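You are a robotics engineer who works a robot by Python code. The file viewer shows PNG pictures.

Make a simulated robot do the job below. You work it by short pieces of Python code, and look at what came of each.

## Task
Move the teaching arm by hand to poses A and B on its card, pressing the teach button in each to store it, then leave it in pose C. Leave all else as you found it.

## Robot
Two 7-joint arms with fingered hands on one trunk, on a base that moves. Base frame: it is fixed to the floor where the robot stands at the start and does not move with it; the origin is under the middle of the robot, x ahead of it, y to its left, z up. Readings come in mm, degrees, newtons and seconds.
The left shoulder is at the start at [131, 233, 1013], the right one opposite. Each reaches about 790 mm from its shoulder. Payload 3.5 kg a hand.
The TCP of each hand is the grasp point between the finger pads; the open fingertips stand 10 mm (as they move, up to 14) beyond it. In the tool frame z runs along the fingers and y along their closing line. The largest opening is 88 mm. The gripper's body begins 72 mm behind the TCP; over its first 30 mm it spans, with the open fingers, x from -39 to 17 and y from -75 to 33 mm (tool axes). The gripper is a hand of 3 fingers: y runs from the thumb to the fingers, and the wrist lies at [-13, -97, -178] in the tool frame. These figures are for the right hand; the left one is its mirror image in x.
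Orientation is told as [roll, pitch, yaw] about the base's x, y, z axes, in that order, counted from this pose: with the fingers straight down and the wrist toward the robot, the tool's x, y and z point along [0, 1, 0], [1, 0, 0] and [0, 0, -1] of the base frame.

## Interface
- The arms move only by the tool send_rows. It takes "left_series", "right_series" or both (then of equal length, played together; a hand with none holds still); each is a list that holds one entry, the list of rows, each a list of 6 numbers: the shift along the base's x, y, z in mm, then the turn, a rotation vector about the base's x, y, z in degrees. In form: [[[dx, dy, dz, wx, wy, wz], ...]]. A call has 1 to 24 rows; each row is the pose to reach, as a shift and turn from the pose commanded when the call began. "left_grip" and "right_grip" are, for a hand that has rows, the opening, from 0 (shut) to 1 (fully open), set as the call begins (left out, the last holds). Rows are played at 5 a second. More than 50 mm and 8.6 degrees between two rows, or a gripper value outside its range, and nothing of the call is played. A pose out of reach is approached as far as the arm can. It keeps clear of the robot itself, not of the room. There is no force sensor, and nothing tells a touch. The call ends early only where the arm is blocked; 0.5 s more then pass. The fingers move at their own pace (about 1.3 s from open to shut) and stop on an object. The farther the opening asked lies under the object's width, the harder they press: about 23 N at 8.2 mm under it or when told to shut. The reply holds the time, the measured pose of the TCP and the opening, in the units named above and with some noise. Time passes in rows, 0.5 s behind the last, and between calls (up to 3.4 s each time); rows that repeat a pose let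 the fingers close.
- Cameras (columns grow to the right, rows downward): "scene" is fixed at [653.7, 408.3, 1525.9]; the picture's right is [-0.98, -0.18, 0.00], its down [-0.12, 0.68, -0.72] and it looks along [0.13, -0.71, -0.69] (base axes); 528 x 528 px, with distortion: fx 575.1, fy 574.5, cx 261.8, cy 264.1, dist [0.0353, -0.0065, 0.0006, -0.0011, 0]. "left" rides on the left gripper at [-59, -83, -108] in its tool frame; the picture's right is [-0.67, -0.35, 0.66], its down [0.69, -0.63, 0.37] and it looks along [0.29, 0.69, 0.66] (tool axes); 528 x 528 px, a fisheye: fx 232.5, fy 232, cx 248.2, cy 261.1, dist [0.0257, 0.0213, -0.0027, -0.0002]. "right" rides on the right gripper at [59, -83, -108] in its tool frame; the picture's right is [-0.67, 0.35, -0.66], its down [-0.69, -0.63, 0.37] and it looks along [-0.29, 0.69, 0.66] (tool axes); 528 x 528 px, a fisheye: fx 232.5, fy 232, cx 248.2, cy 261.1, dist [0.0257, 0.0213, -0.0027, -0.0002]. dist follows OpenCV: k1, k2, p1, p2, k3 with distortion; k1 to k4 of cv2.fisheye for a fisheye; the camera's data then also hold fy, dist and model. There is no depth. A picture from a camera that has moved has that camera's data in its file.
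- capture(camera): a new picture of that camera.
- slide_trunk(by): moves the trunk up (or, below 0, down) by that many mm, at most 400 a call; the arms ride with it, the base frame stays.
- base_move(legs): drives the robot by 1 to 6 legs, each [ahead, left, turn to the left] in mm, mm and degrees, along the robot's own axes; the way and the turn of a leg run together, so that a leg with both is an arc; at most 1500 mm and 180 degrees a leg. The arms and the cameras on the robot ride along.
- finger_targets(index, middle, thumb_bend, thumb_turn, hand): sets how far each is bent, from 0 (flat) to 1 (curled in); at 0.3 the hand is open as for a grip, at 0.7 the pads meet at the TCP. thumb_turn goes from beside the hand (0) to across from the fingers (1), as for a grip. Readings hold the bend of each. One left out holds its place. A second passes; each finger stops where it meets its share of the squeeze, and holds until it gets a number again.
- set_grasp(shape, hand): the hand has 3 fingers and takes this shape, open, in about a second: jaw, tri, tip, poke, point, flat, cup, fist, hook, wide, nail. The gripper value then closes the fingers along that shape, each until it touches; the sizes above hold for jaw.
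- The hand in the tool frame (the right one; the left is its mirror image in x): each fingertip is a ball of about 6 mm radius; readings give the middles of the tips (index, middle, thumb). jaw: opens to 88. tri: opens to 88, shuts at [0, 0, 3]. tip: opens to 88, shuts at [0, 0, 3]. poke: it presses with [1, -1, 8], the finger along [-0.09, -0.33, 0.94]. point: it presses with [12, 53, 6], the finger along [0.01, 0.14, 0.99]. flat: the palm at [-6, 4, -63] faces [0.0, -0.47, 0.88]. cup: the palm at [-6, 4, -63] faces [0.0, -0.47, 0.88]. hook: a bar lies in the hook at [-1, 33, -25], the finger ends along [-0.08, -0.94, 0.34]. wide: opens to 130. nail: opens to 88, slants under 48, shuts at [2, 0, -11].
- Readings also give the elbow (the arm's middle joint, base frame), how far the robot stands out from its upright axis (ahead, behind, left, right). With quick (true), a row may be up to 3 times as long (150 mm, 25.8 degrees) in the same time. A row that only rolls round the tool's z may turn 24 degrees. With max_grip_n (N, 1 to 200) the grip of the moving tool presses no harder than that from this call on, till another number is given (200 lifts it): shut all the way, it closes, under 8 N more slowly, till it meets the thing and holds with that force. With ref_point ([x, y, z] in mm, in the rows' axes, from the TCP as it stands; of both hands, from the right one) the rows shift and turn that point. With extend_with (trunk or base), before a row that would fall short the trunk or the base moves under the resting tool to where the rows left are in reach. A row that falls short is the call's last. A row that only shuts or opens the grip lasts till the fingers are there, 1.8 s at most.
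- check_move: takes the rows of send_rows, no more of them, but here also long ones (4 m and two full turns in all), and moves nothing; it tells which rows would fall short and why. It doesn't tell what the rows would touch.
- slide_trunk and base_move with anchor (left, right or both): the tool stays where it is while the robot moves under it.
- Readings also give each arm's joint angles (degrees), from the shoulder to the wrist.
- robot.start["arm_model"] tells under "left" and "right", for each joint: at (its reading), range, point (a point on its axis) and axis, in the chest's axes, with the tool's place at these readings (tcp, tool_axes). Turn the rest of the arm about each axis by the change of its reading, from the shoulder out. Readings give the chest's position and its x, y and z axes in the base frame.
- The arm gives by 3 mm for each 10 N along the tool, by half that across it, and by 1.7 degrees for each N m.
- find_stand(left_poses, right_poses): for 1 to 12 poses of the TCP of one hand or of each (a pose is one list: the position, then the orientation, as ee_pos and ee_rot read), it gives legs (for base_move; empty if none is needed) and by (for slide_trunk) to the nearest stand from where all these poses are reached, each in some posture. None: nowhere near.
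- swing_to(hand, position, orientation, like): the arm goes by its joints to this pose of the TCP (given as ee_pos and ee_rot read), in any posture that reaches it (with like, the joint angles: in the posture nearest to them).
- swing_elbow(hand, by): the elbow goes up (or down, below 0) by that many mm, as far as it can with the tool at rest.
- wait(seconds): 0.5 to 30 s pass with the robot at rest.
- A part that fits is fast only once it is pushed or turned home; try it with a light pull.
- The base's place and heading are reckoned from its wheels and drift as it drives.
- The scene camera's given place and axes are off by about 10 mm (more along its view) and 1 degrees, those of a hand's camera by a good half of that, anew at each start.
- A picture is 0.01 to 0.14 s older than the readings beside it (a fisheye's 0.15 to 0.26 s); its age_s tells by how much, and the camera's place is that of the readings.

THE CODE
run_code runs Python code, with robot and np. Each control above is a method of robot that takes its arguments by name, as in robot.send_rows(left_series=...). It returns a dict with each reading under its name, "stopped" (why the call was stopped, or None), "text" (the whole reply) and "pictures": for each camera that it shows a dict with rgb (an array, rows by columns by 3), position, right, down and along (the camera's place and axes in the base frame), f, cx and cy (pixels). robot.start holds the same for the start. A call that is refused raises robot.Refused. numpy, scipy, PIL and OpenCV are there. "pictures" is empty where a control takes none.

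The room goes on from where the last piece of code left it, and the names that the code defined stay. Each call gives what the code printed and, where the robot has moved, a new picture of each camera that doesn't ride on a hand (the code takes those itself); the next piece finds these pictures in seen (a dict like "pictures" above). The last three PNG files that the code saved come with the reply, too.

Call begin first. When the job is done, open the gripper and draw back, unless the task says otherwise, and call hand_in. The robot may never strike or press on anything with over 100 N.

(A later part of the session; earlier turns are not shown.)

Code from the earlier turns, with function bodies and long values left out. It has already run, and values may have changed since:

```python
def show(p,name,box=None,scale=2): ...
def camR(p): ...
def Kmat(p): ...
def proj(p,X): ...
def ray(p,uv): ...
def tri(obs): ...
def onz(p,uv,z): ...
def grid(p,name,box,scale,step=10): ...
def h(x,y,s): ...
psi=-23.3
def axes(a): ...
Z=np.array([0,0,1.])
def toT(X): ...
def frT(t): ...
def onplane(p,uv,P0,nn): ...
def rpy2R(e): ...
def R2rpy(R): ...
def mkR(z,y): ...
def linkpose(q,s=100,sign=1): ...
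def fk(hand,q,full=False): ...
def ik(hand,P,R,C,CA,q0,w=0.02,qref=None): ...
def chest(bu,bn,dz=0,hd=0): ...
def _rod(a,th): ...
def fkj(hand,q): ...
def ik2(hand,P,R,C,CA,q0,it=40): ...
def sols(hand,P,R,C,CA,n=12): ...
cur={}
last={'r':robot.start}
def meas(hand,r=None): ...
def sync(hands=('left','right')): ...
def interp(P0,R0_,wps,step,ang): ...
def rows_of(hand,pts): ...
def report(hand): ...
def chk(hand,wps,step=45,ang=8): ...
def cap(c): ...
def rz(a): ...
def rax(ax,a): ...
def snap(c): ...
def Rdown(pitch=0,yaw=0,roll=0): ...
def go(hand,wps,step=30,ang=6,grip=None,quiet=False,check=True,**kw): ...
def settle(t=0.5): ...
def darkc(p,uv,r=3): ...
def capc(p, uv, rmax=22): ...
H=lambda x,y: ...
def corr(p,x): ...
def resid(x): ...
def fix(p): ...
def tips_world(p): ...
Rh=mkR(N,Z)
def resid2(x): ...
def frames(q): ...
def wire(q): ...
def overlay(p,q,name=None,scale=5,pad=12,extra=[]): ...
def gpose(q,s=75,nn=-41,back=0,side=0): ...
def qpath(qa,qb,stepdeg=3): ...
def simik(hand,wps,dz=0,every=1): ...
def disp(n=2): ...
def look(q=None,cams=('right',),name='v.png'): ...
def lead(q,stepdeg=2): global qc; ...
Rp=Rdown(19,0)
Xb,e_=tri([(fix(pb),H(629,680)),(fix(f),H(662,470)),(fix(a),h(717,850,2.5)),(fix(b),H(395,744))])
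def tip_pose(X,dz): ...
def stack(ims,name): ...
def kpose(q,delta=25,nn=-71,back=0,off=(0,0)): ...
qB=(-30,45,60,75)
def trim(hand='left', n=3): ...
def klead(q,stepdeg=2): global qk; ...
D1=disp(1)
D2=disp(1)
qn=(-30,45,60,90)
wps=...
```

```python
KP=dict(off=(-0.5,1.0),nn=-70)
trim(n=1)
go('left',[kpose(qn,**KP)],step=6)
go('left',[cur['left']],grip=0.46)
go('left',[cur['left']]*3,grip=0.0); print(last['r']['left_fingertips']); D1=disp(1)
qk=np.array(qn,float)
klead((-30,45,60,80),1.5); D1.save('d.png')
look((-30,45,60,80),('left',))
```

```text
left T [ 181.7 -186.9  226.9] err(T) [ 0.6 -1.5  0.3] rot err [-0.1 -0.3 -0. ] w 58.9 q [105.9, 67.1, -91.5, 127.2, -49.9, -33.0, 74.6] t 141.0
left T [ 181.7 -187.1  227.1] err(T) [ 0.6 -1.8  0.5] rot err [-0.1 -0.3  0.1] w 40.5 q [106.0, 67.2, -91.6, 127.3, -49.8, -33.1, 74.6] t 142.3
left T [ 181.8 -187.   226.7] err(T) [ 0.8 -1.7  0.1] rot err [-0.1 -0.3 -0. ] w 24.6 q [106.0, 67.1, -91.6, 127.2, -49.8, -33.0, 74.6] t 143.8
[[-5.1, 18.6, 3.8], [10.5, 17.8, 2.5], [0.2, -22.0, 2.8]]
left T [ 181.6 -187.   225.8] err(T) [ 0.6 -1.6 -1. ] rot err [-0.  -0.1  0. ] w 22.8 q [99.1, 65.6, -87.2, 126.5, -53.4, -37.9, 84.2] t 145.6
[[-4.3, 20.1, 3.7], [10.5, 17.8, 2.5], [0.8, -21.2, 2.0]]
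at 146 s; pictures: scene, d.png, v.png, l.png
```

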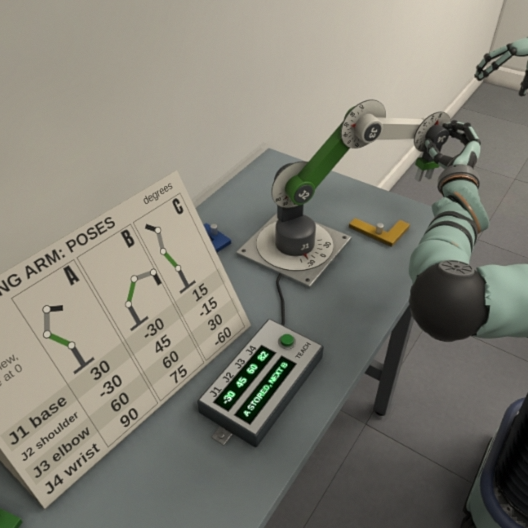

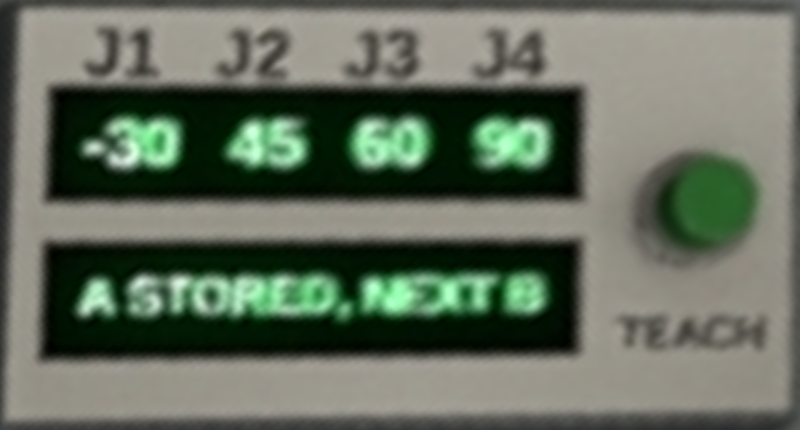

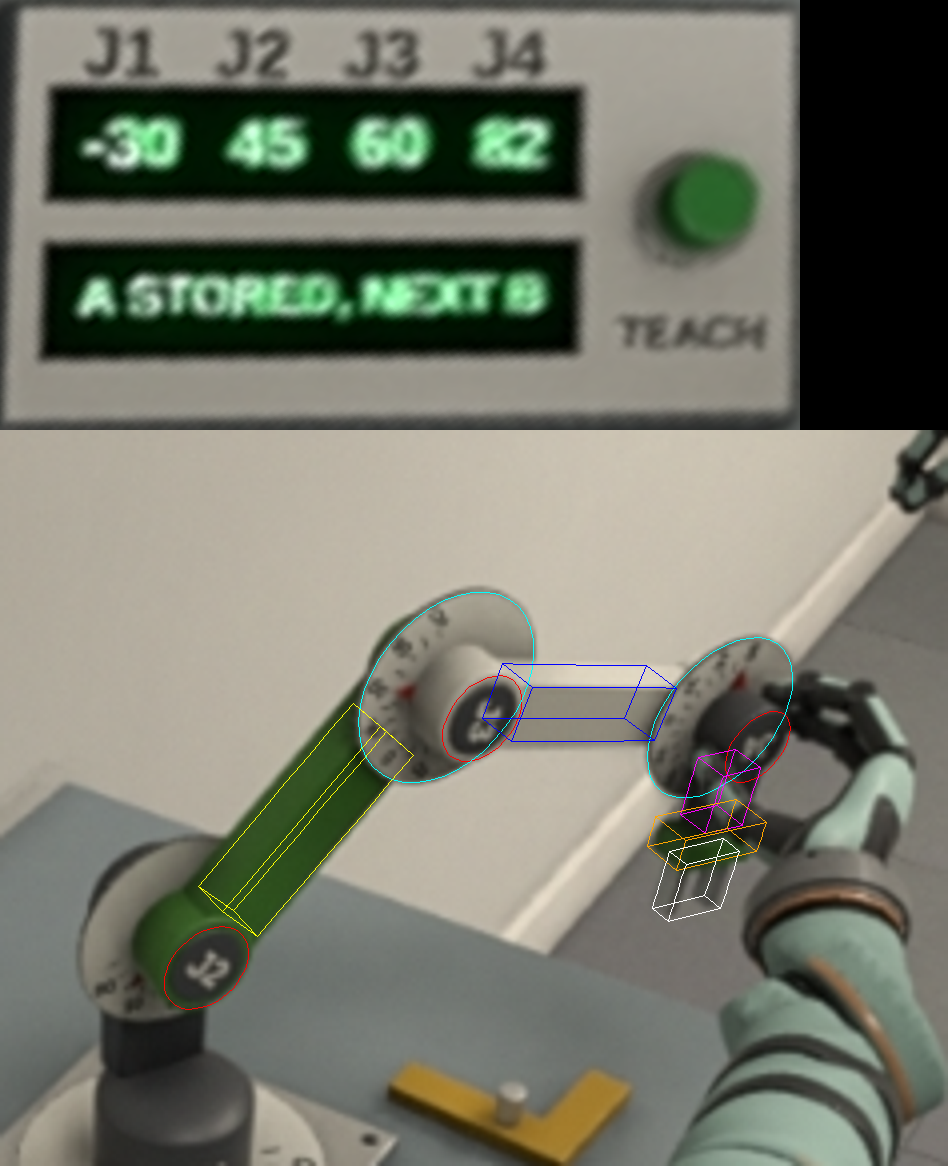

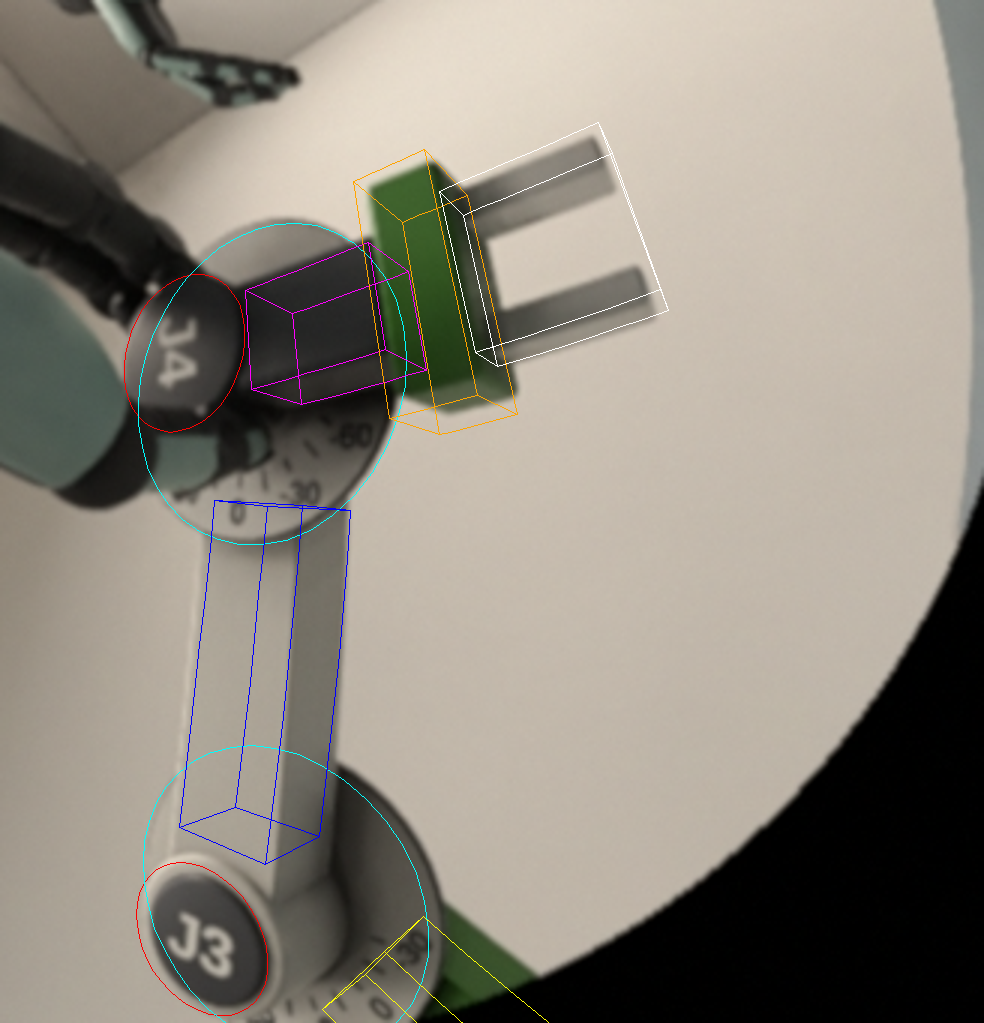

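```python
klead((-30,45,60,73.3),1.2); disp().save('d.png')
```

```text
left T [ 181.6 -186.   226.6] err(T) [ 0.6 -0.7 -0.3] rot err [-0.1  0.   0. ] w 22.7 q [94.7, 64.0, -83.9, 125.7, -54.8, -40.9, 89.4] t 147.2
[[-4.3, 20.1, 3.7], [10.5, 17.8, 2.5], [0.5, -21.7, 3.2]]
at 147 s; pictures: scene, d.png
```

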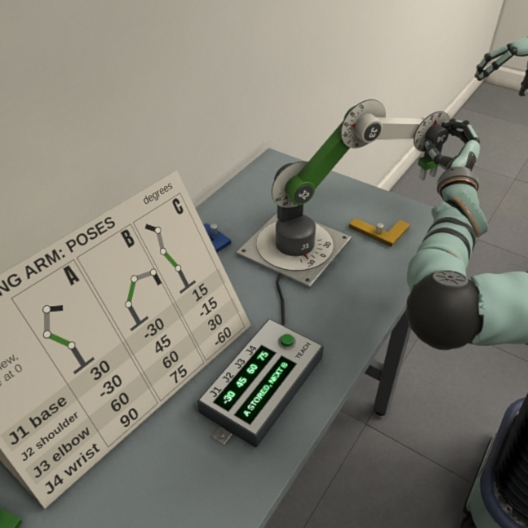

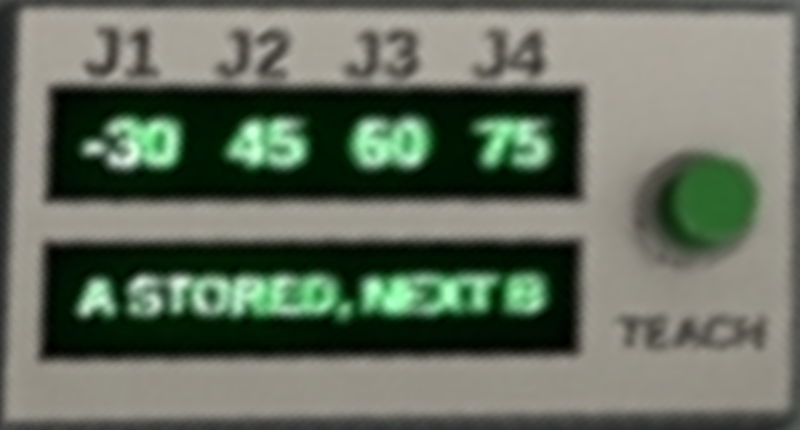

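```python
go('left',[cur['left']]*2,grip=0.68); D1=disp(1)
go('left',[kpose(qk,back=45,**KP)],step=10); D2=disp(1); stack([D1,D2],'d.png')
n30=axes(psi-30)[1]
wb=[gpose(qB[:3],back=90),(frT((-60,-180,290)),mkR(n30,Z)),(frT((-220,-170,310)),Rh),(frT((-290,-170,220)),Rdown(20)),(frT((-238,-135,110)),Rp)]
simik('left',interp(*cur['left'],wb,60,15),every=2); chk('left',wb)
```

```text
left T [ 181.6 -186.5  226.7] err(T) [ 0.5 -1.1 -0.2] rot err [-0.2  0.1  0. ] w 60.5 q [94.7, 64.0, -83.9, 125.7, -54.9, -40.9, 89.6] t 148.7
left T [ 158.5 -224.4  227.1] err(T) [-0.  -0.   0.2] rot err [-0.2  0.1  0. ] w 60.5 q [93.4, 70.4, -85.0, 135.3, -52.5, -44.1, 86.6] t 150.2
[ 143. -220.  231.] [ 84.  71. -79. 134. -59. -48. 100.] err 0.0 marg 10 elbow [-294. -394.  247.]
[ 111. -211.  240.] [ 71.  69. -68. 133. -59. -58. 120.] err 0.0 marg 11 elbow [-302. -412.  201.]
[  43. -197.  259.] [ 57.  74. -53. 134. -58. -60. 139.] err 0.0 marg 10 elbow [-332. -458.  194.]
[ -60. -180.  290.] [ 32.  82. -21. 130. -65. -51. 162.] err 0.0 marg 10 elbow [-364. -532.  205.]
[-167. -173.  303.] [ 12.  75.   6. 129. -54. -46. 143.] err 0.0 marg 15 elbow [-367. -588.  170.]
[-234. -170.  292.] [ -3.  80.  24. 129. -26. -41. 122.] err 0.0 marg 15 elbow [-376. -624.  206.]
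[-262. -170.  256.] [-34.  93.  56. 123.  26. -31.  89.] err 0.0 marg 21 elbow [-376. -640.  301.]
[-290. -170.  220.] [-33. 101.  60. 108.  92. -48.  42.] err 0.0 marg 33 elbow [-369. -605.  329.]
[-255. -147.  147.] [-26. 110.  38. 111.  68. -34.  64.] err 0.0 marg 33 elbow [-358. -566.  348.]
[-238. -135.  110.] [-30. 119.  31. 110.  47. -27.  87.] err 0.0 marg 28 elbow [-339. -533.  371.]
every row is in reach
left fingertips at the last pose, as now bent (base frame): [[739.0, -202.0, 860.0], [745.0, -188.0, 861.0], [678.0, -170.0, 837.0]]
at 150 s; pictures: scene, d.png
```

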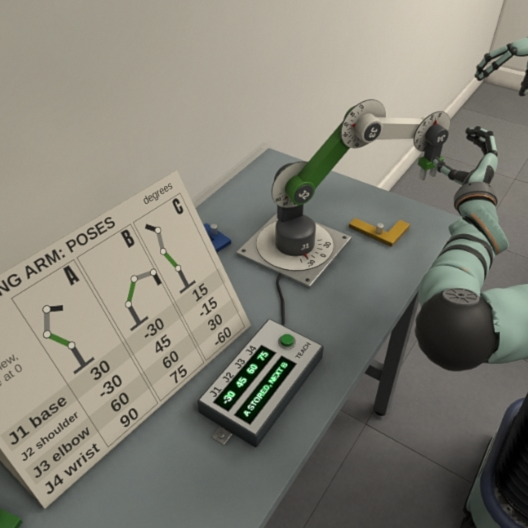

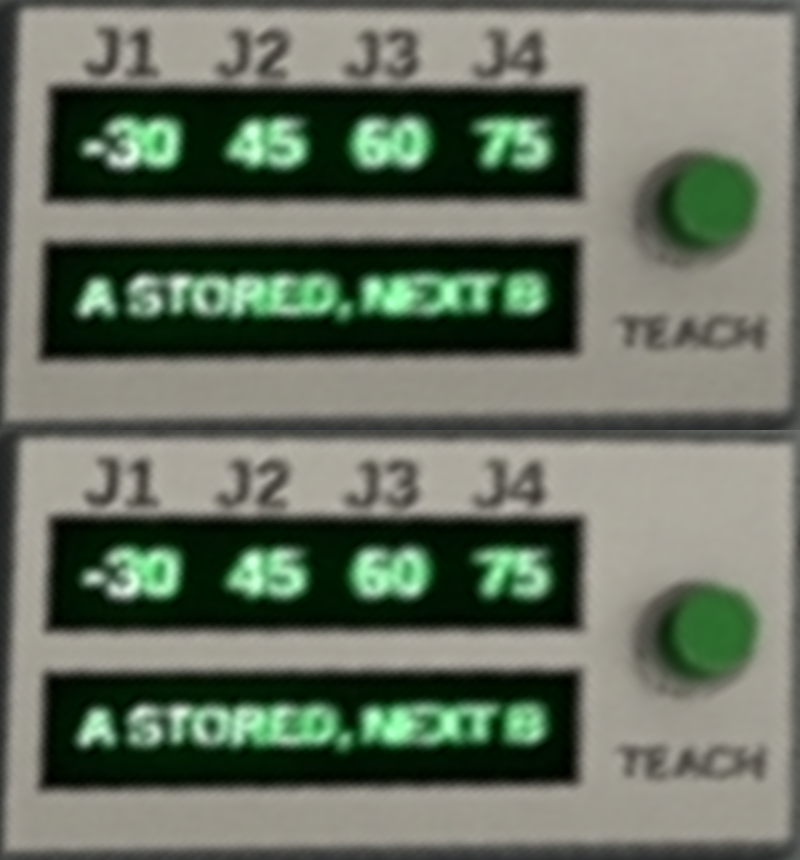

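```python
ok=go('left',wb[:4],step=30,ang=7)
if ok:
    last['r']=robot.set_grasp(shape='poke',hand='left')
    ok=go('left',wb[4:],step=20)
if ok:
    trim(n=1); pb=snap('left'); show(pb,'l.png',(180,280,400,480),5)
    tipl=np.array(last['r']['left_fingertips'][0]); print(tipl)
    go('left',[tip_pose(Xb,10)],step=15); trim(n=1)
    P,R=meas('left'); print('tip',toT(P+R@np.array(last['r']['left_fingertips'][0])),'button',toT(Xb))
    show(snap('left'),'l2.png',(190,240,350,400),6); disp().save('d.png')
```

```text
left T [-290.5 -170.   218. ] err(T) [-0.5  0.  -2. ] rot err [ 0.4 -0.4  0.4] w 59.8 q [-58.4, 102.3, 81.8, 107.5, 90.5, -43.1, 42.8] t 158.1
left T [-237.6 -136.4  109. ] err(T) [ 0.4 -1.4 -1. ] rot err [ 0.1 -0.  -0.1] w 0.0 q [-55.4, 116.1, 59.6, 108.5, 51.8, -30.3, 79.2] t 161.6
[-2.4 -0.3  2.8]
left T [-240.2 -130.3   57. ] err(T) [ 0.8  0.2 -1. ] rot err [-0.   0.1  0.2] w 0.0 q [-57.1, 122.5, 50.5, 105.4, 26.7, -26.0, 104.7] t 163.3
tip [-237.92 -130.16   54.55] button [-238.62 -129.92   39.3 ]
at 164 s; pictures: scene, l.png, l2.png, d.png
```

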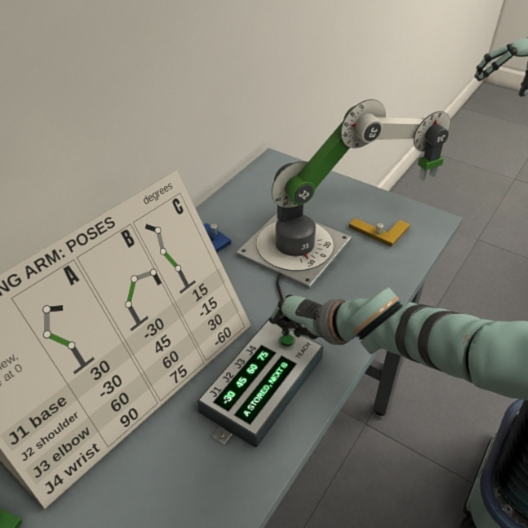

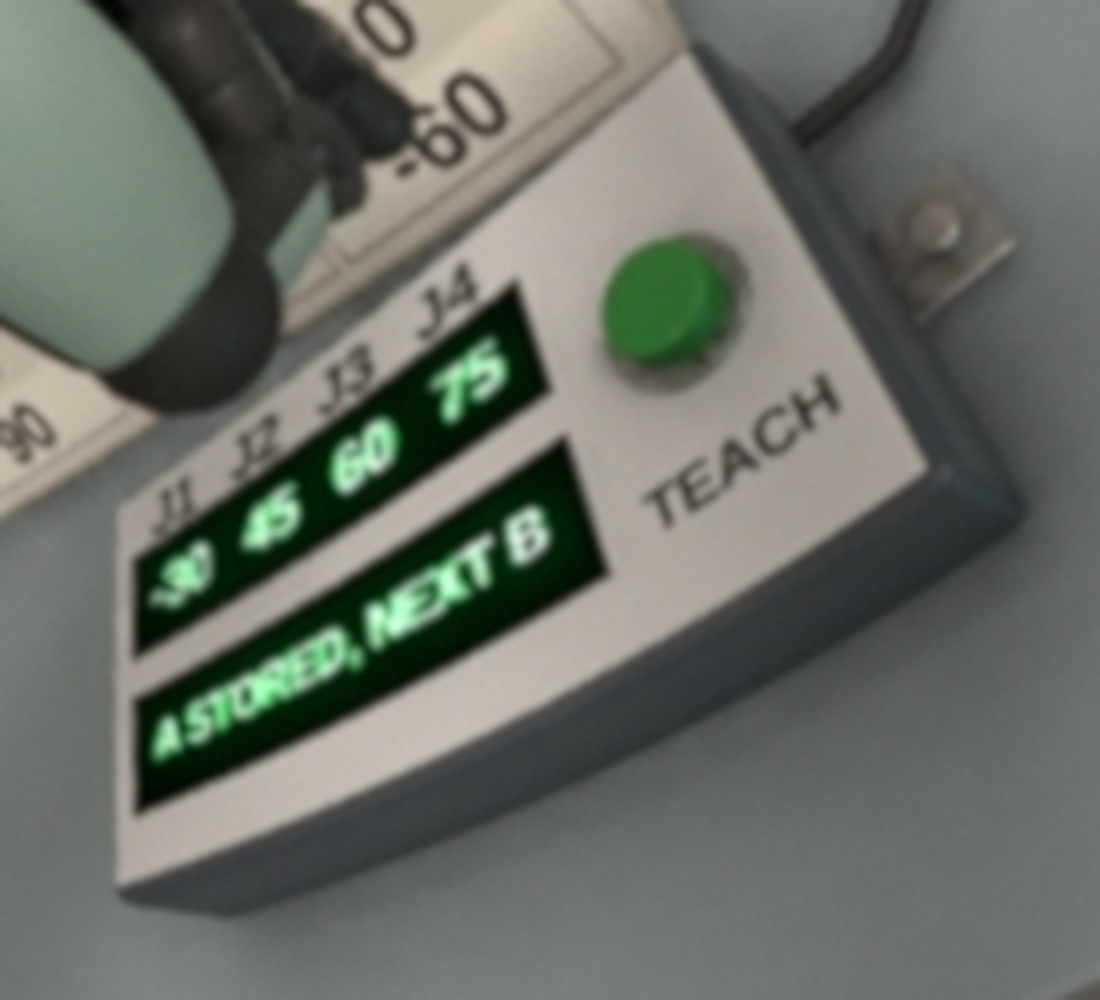

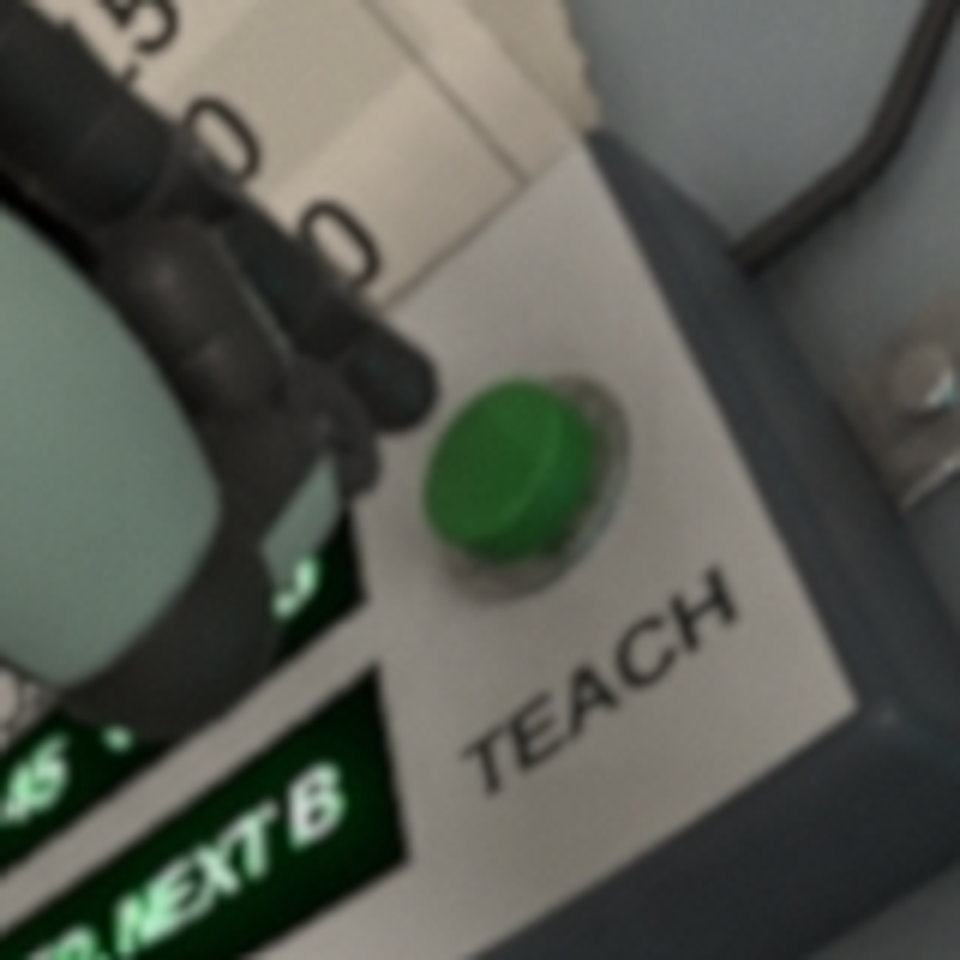

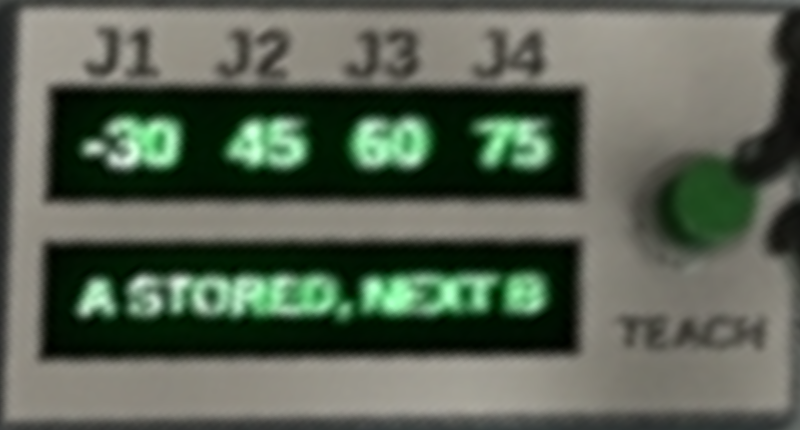

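```python
go('left',[tip_pose(Xb,-5)],step=2.5)
D1=disp(1)
go('left',[tip_pose(Xb,50)],step=12); settle()
D2=disp(); stack([D1,D2],'d.png'); show(snap('left'),'l.png',(180,280,400,480),5)
```

```text
left T [-240.3 -130.6   45.1] err(T) [ 0.7 -0.   2.1] rot err [ 0.  -0.  -0.1] w 0.0 q [-50.8, 125.9, 39.6, 104.7, 14.4, -24.5, 119.4] t 165.4
left T [-241.1 -131.9   98.2] err(T) [-0.1 -1.4  0.2] rot err [-0.   0.1 -0.1] w 0.0 q [-26.8, 123.6, 23.3, 108.4, 35.7, -22.6, 99.6] t 166.7
at 167 s; pictures: scene, d.png, l.png
```

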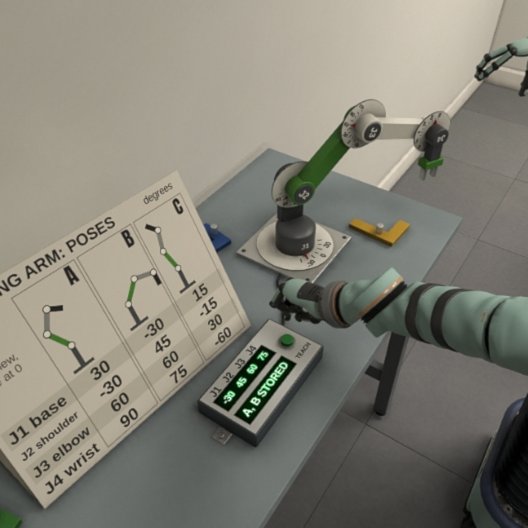

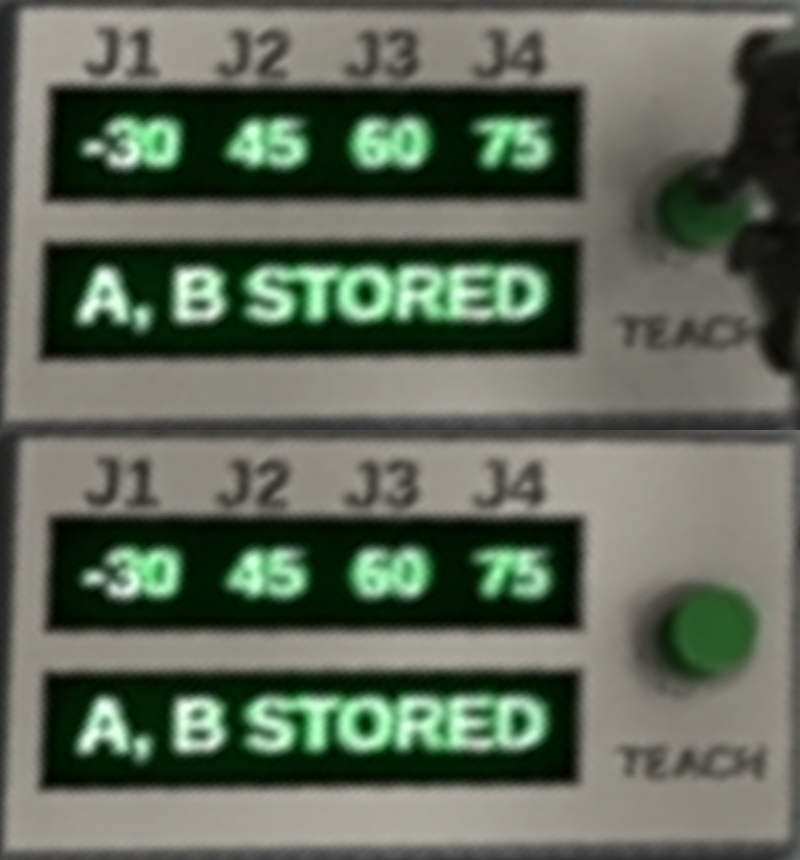

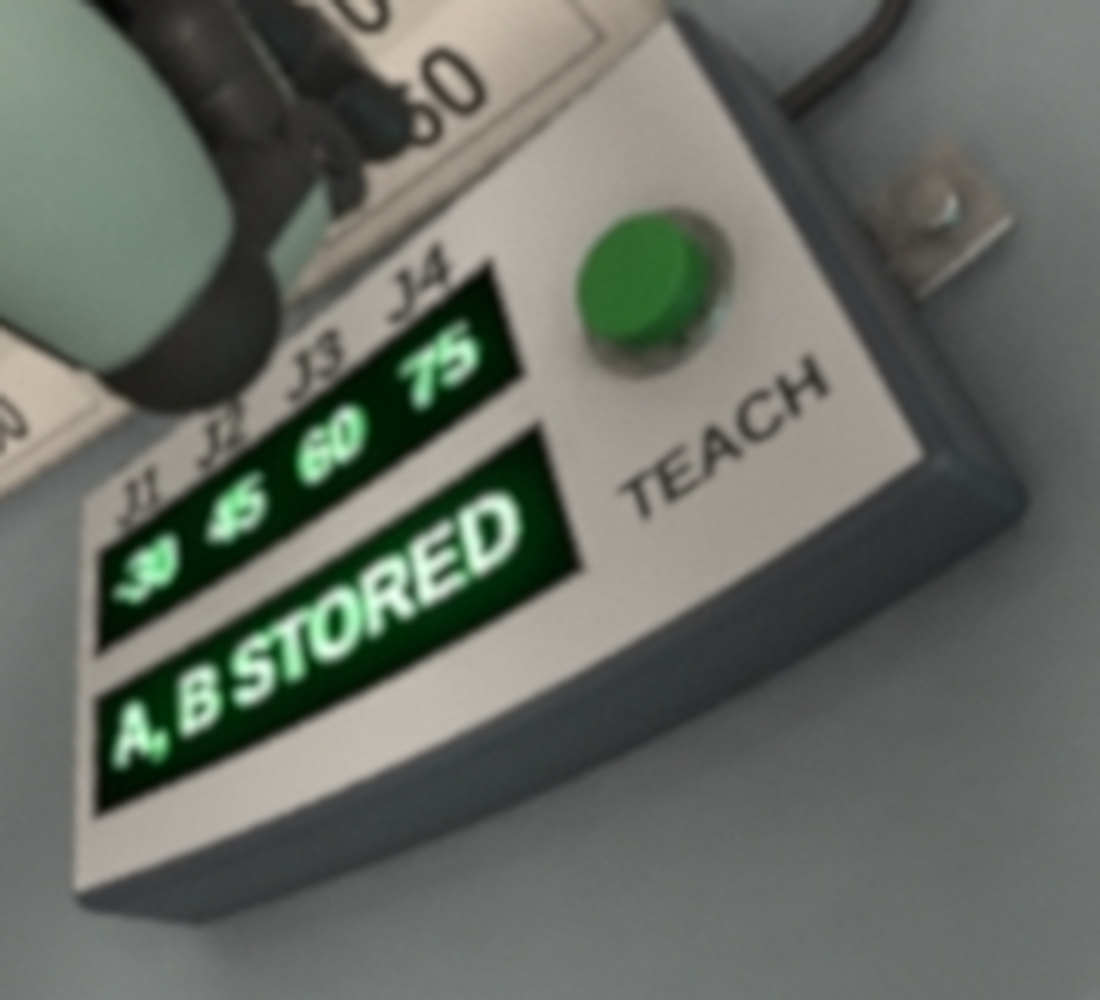

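```python
ok=go('left',[(frT((-250,-145,130)),Rp),wb[3]],step=25)
if ok:
    last['r']=robot.set_grasp(shape='jaw',hand='left')
    w2=[wb[2],wb[1],wb[0],kpose(qB,back=45,**KP)]
    chk('left',w2+[kpose(qB,**KP)]+[kpose((-30,45,60,j),**KP) for j in (45,15,-15,-45,-65)]+[kpose((-30,45,60,-65),back=45,**KP)])
    ok=go('left',w2,step=30,ang=7,grip=0.68)
if ok:
    trim(n=1); print(toT(last['r']['left_elbow']))
    chk('left',[kpose(qB,**KP)]+[kpose((-30,45,60,j),**KP) for j in (45,15,-15,-45,-65)]+[kpose((-30,45,60,-65),back=45,**KP)])
    go('left',[kpose(qB,back=18,**KP)],step=10); settle(); look(qB,('left',))
```

```text
left T [-288.2 -171.   220.8] err(T) [ 1.8 -1.   0.8] rot err [ 0.3 -0.1 -0.3] w 0.0 q [18.9, 147.8, -28.8, 110.3, 57.0, 8.2, 79.5] t 169.0
left hand would fall short: row 2 (row 2: joint 7 at its end (1 is at the shoulder); short by 129.0 mm and 26.0 degrees; another posture of the arm reaches the last pose; with extend_with the robot looks for a place from which the rows are in reach)
left fingertips at the last pose, as now bent (base frame): [[509.0, -488.0, 987.0], [515.0, -485.0, 974.0], [435.0, -540.0, 957.0]]
NOT PLAYED: left hand would fall short: row 13 (row 13: joint 7 at its end (1 is at the shoulder); short by 24.0 mm and 5.0 degrees; another posture of the arm reaches the last pose; with extend_with the robot looks for a place from which the rows are in reach)
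left fingertips at the last pose, as now bent (base frame): [[492.0, -483.0, 1025.0], [502.0, -477.0, 1033.0], [523.0, -458.0, 938.0]]
at 170 s; pictures: scene
```

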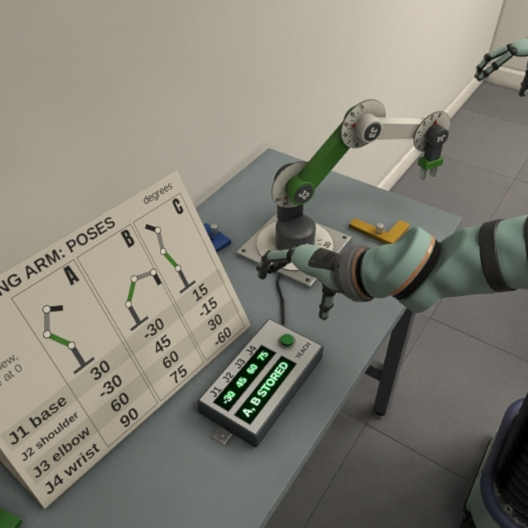

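```python
print(toT(last['r']['left_elbow']))
r=robot.swing_elbow(hand='left',by=-200); last['r']=r; print(toT(r['left_elbow']),r['left_joint angles'],r['stopped']); trim(n=1)
w2=[wb[2],(frT((-60,-180,290)),mkR(axes(psi-10)[1],Z)),wb[0],kpose(qB,back=45,**KP)]
chk('left',w2+[kpose(qB,**KP)]+[kpose((-30,45,60,j),**KP) for j in (45,15,-15,-45,-65)]+[kpose((-30,45,60,-65),back=45,**KP)])
```

```text
[-251.41 -573.28  494.4 ]
[-274.37 -582.41  476.5 ] [24.3, 141.7, -28.5, 110.6, -14.1, 4.3, 148.3] None
every row is in reach
left fingertips at the last pose, as now bent (base frame): [[510.0, -487.0, 986.0], [515.0, -483.0, 973.0], [434.0, -540.0, 956.0]]
at 172 s; pictures: scene
```

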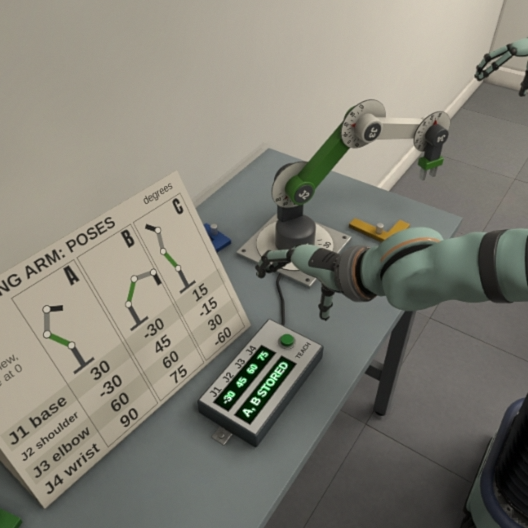

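```python
ok=go('left',w2[:1],step=30,ang=7,grip=0.68)
print(toT(last['r']['left_elbow']))
if ok: ok=go('left',w2[1:],step=30,ang=7)
if ok:
    trim(n=1); print(toT(last['r']['left_elbow']))
    chk('left',[kpose(qB,**KP)]+[kpose((-30,45,60,j),**KP) for j in (45,15,-15,-45,-65)]+[kpose((-30,45,60,-65),back=45,**KP)])
    go('left',[kpose(qB,back=18,**KP)],step=10); settle(); look(qB,('left',))
```

```text
left T [-221.1 -168.6  310.2] err(T) [-1.1  1.4  0.2] rot err [ 0.  -0.1  0.2] w 62.0 q [66.1, 112.3, -68.7, 129.8, -31.9, -88.4, 172.9] t 174.4
[-359.54 -570.2   350.8 ]
left T [ 158.5 -224.4  226.6] err(T) [-0.  -0.  -0.3] rot err [ 0.1 -0.3  0. ] w 62.0 q [105.0, 70.3, -98.7, 134.9, -52.9, -50.9, 92.7] t 178.9
[-272.49 -376.69  311.6 ]
every row is in reach
left fingertips at the last pose, as now bent (base frame): [[501.0, -494.0, 983.0], [505.0, -492.0, 969.0], [447.0, -534.0, 959.0]]
left T [ 172.2 -200.6  224.6] err(T) [ 0.2  0.3 -2.3] rot err [ 0.  -0.2  0. ] w 62.0 q [104.8, 66.9, -97.1, 129.5, -53.8, -49.0, 94.5] t 181.0
at 182 s; pictures: scene, v.png, l.png
```

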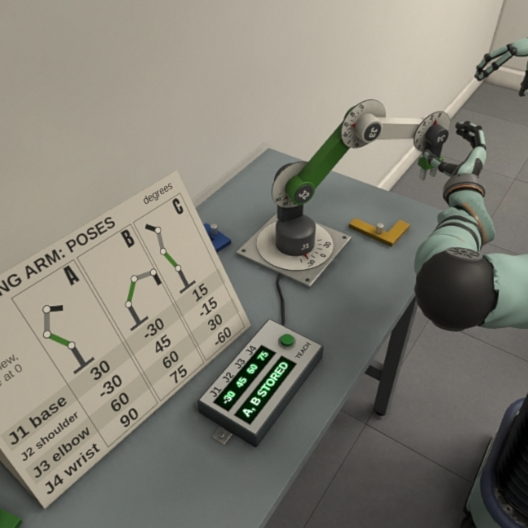

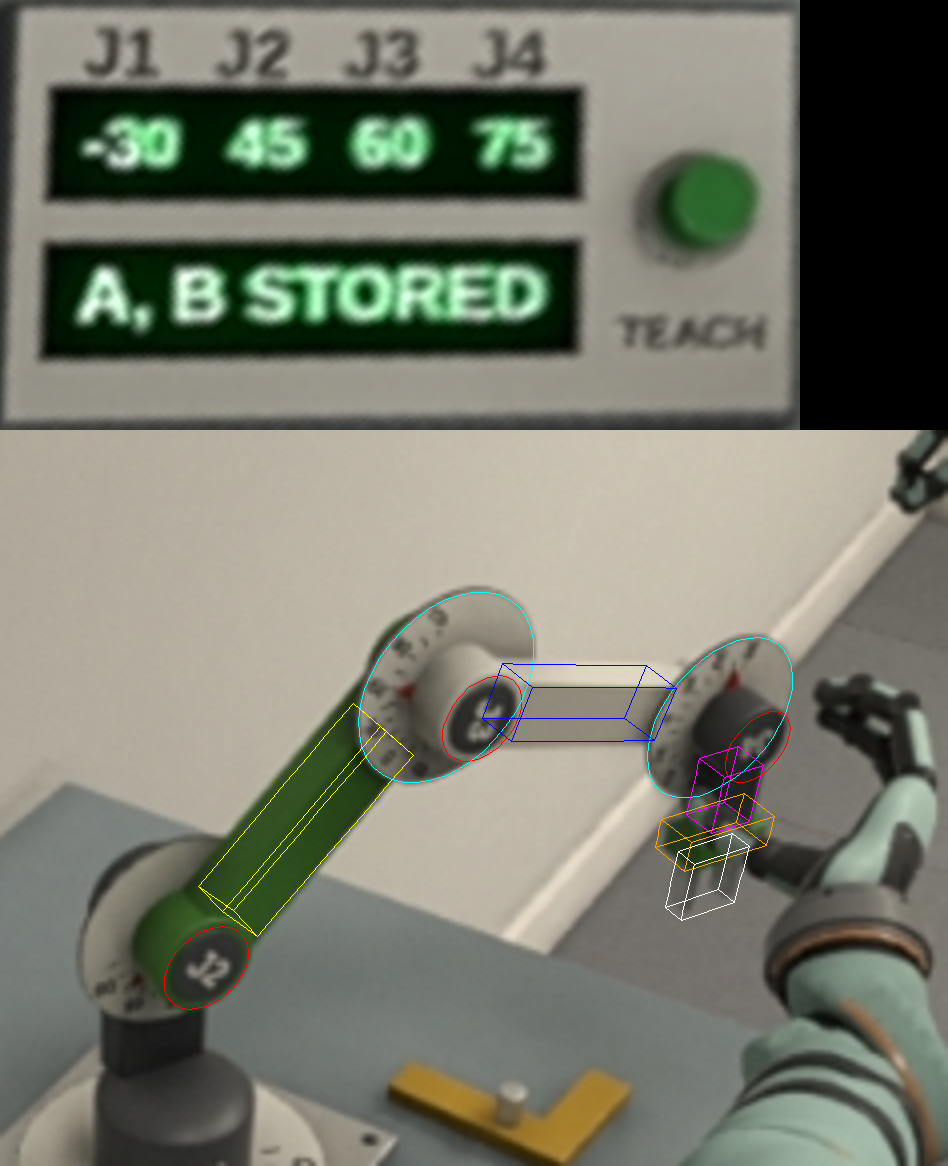

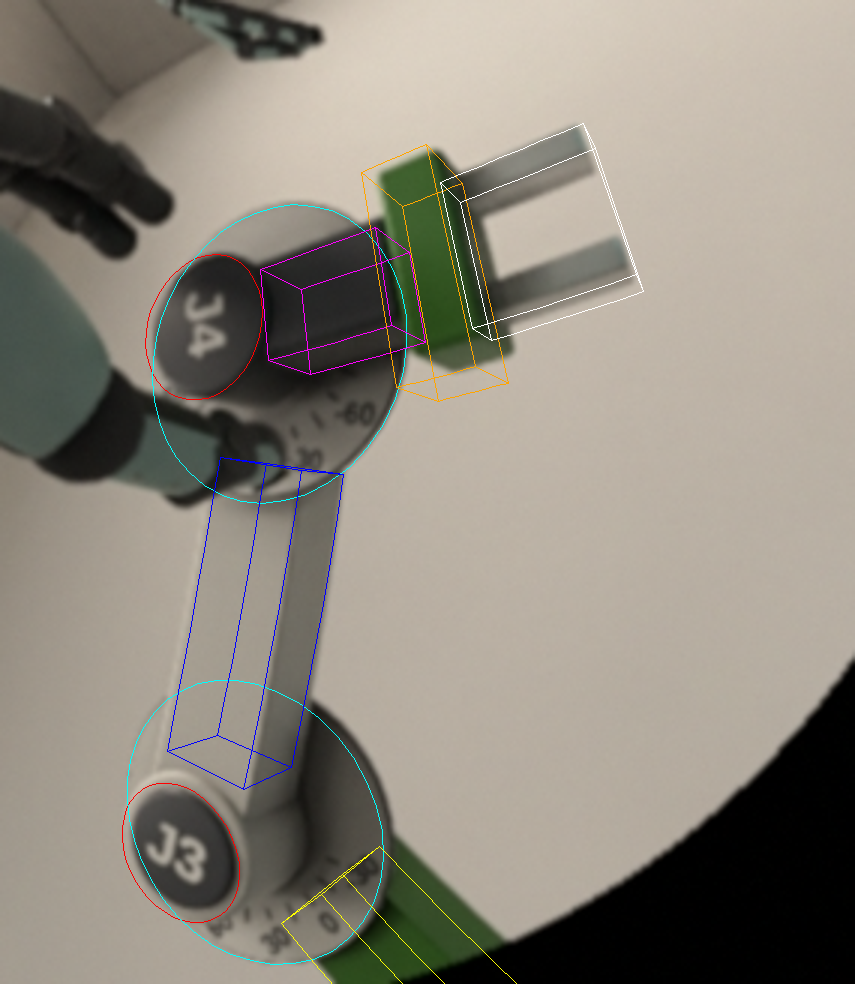

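```python
KP=dict(off=(-1.0,1.2),nn=-69.5)
trim(n=1)
go('left',[kpose(qB,**KP)],step=6)
go('left',[cur['left']],grip=0.46)
go('left',[cur['left']]*3,grip=0.0); print(last['r']['left_fingertips'])
qk=np.array(qB,float)
ok=klead((-30,45,60,30),3); D1=disp(1); print(toT(last['r']['left_elbow']))
D1.save('d.png'); look((-30,45,60,30),('left',))
```

```text
left T [ 181.4 -186.1  228.8] err(T) [-0.3 -1.   2.3] rot err [ 0.1 -0.2 -0. ] w 62.0 q [105.7, 64.4, -96.8, 125.6, -54.3, -48.1, 96.3] t 183.2
left T [ 181.1 -186.3  229.1] err(T) [-0.5 -1.2  2.6] rot err [ 0.  -0.2  0. ] w 40.1 q [105.7, 64.4, -96.8, 125.6, -54.2, -48.1, 96.2] t 184.9
left T [ 179.7 -185.8  229.1] err(T) [-2.  -0.6  2.6] rot err [ 0.1 -0.2 -0. ] w 27.6 q [105.7, 64.5, -96.8, 125.6, -54.2, -48.1, 96.2] t 186.4
[[-6.3, 21.1, 3.3], [9.1, 19.3, 2.8], [-0.3, -21.2, 1.9]]
left T [ 179.3 -185.4  229.2] err(T) [-2.2 -0.3  1.5] rot err [-0.1  0.1 -0.2] w 24.3 q [84.1, 53.3, -80.3, 124.1, -47.4, -72.6, 122.8] t 189.9
[[-4.1, 20.9, 3.5], [9.3, 18.2, 2.6], [0.6, -21.7, 2.4]]
[-228.99 -350.01  200.  ]
at 190 s; pictures: scene, d.png, v.png, l.png
```

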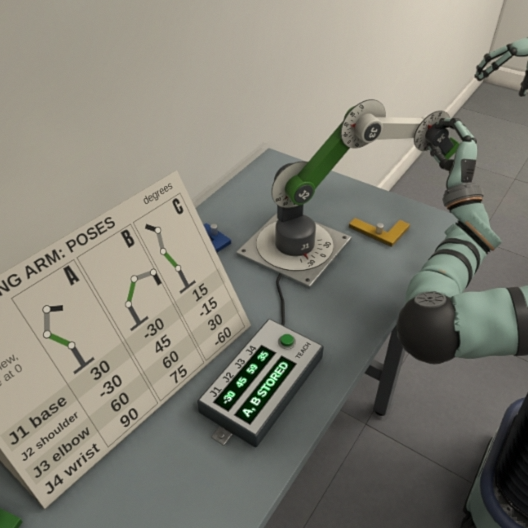

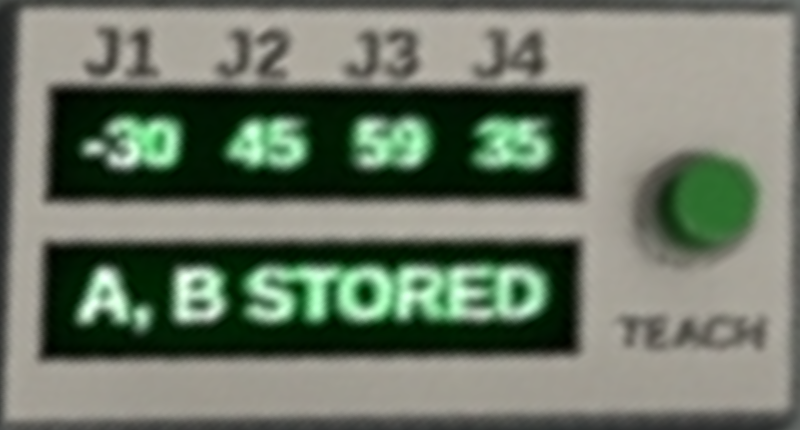

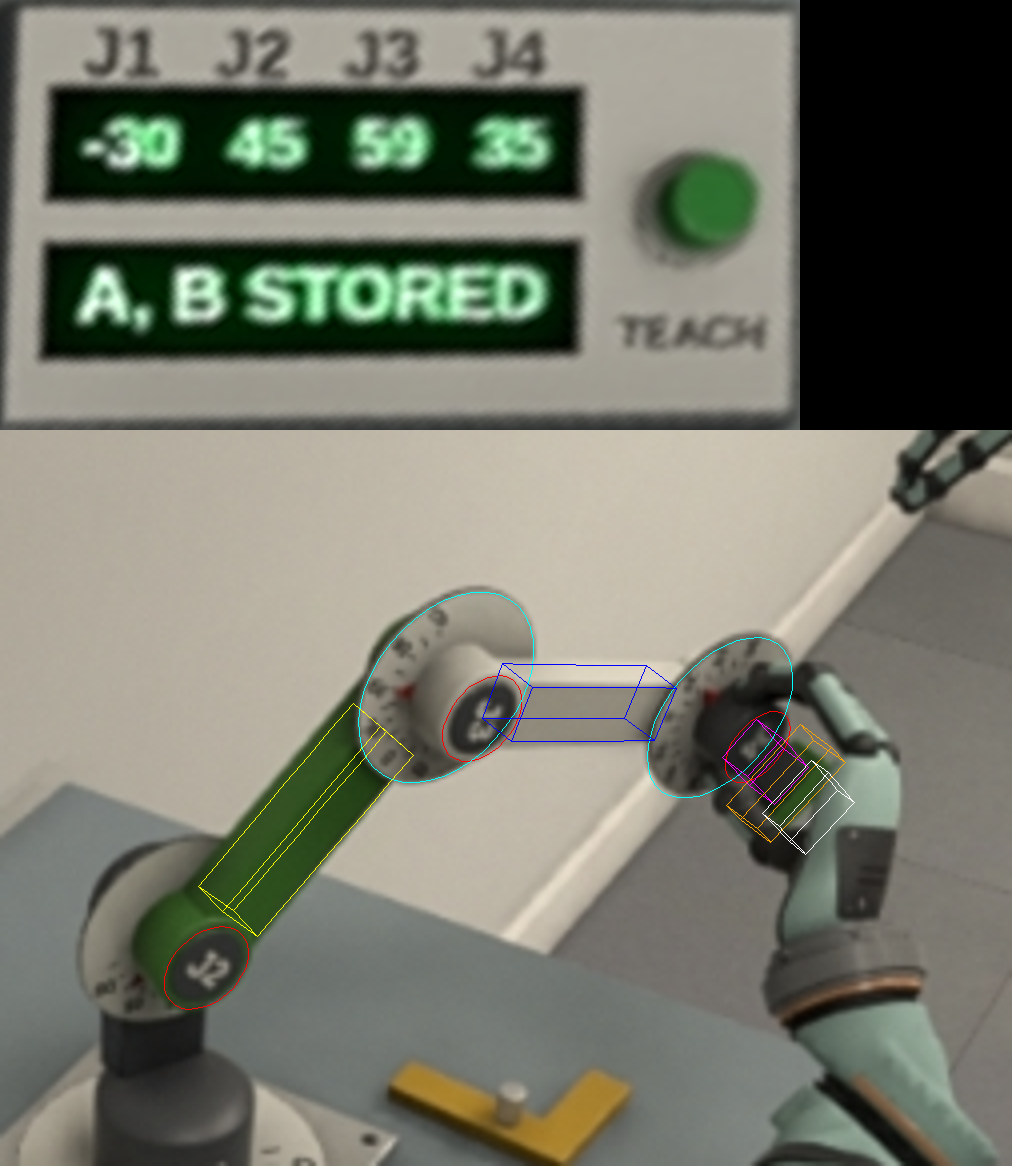

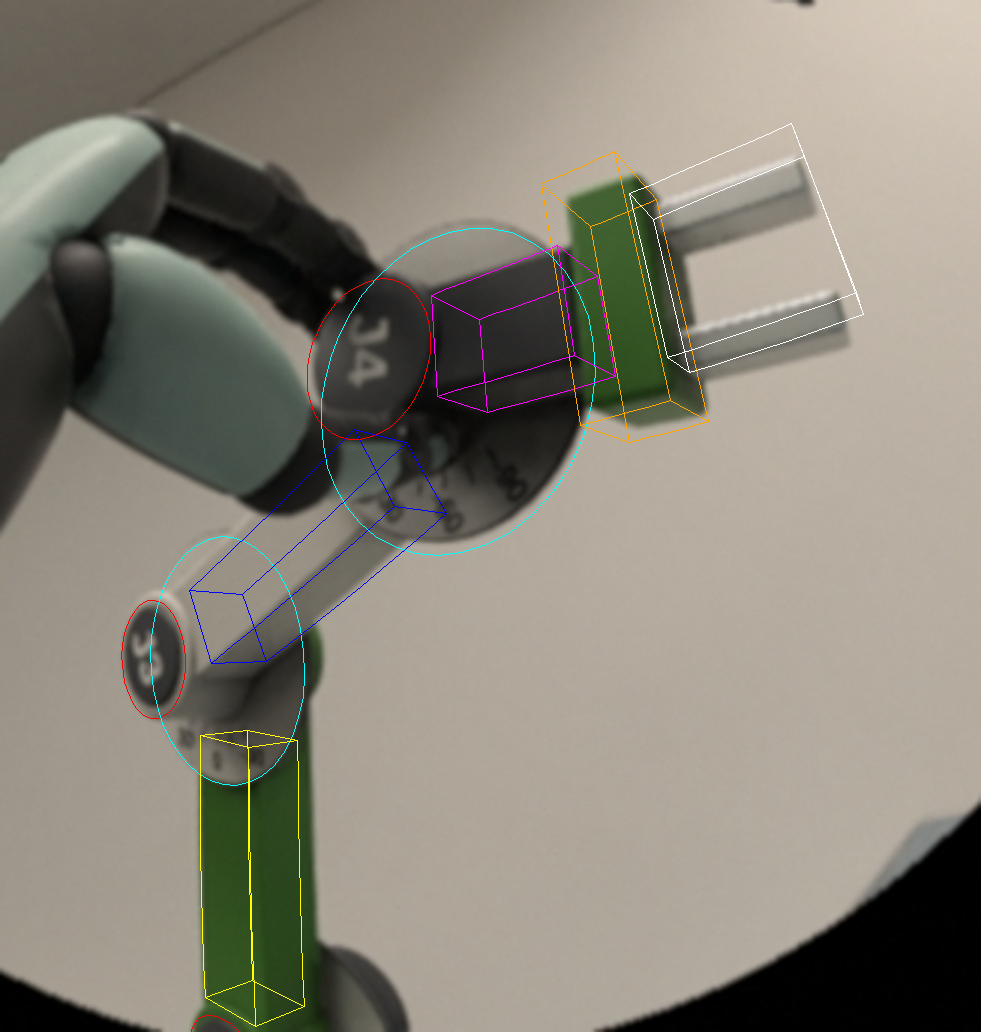

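```python
ok=klead((-30,45,60,-15),3); D1=disp(1); print(toT(last['r']['left_elbow']))
if ok: ok=klead((-30,45,60,-58),3); D2=disp(1); print(toT(last['r']['left_elbow']))
stack([D1,D2],'d.png'); look((-30,45,60,-52),('left',))
```

```text
left T [ 179.4 -185.9  229.5] err(T) [-1.3 -1.3  1.1] rot err [0.  0.  0.2] w 23.4 q [65.9, 33.9, -62.4, 123.3, -37.2, -88.8, 140.1] t 193.4
[[-5.6, 20.2, 3.3], [9.9, 17.6, 3.4], [-0.1, -21.1, 3.2]]
[-169.28 -371.87   87.8 ]
left T [ 179.6 -186.3  230.8] err(T) [-0.1 -2.3  2.5] rot err [0.4 0.1 0.1] w 23.0 q [54.3, 10.2, -47.1, 123.4, -26.9, -99.1, 152.6] t 196.7
[[-4.8, 19.7, 3.1], [10.0, 15.9, 3.0], [2.3, -22.4, 1.8]]
[ -70.7 -420.    17.5]
at 197 s; pictures: scene, d.png, v.png, l.png
```

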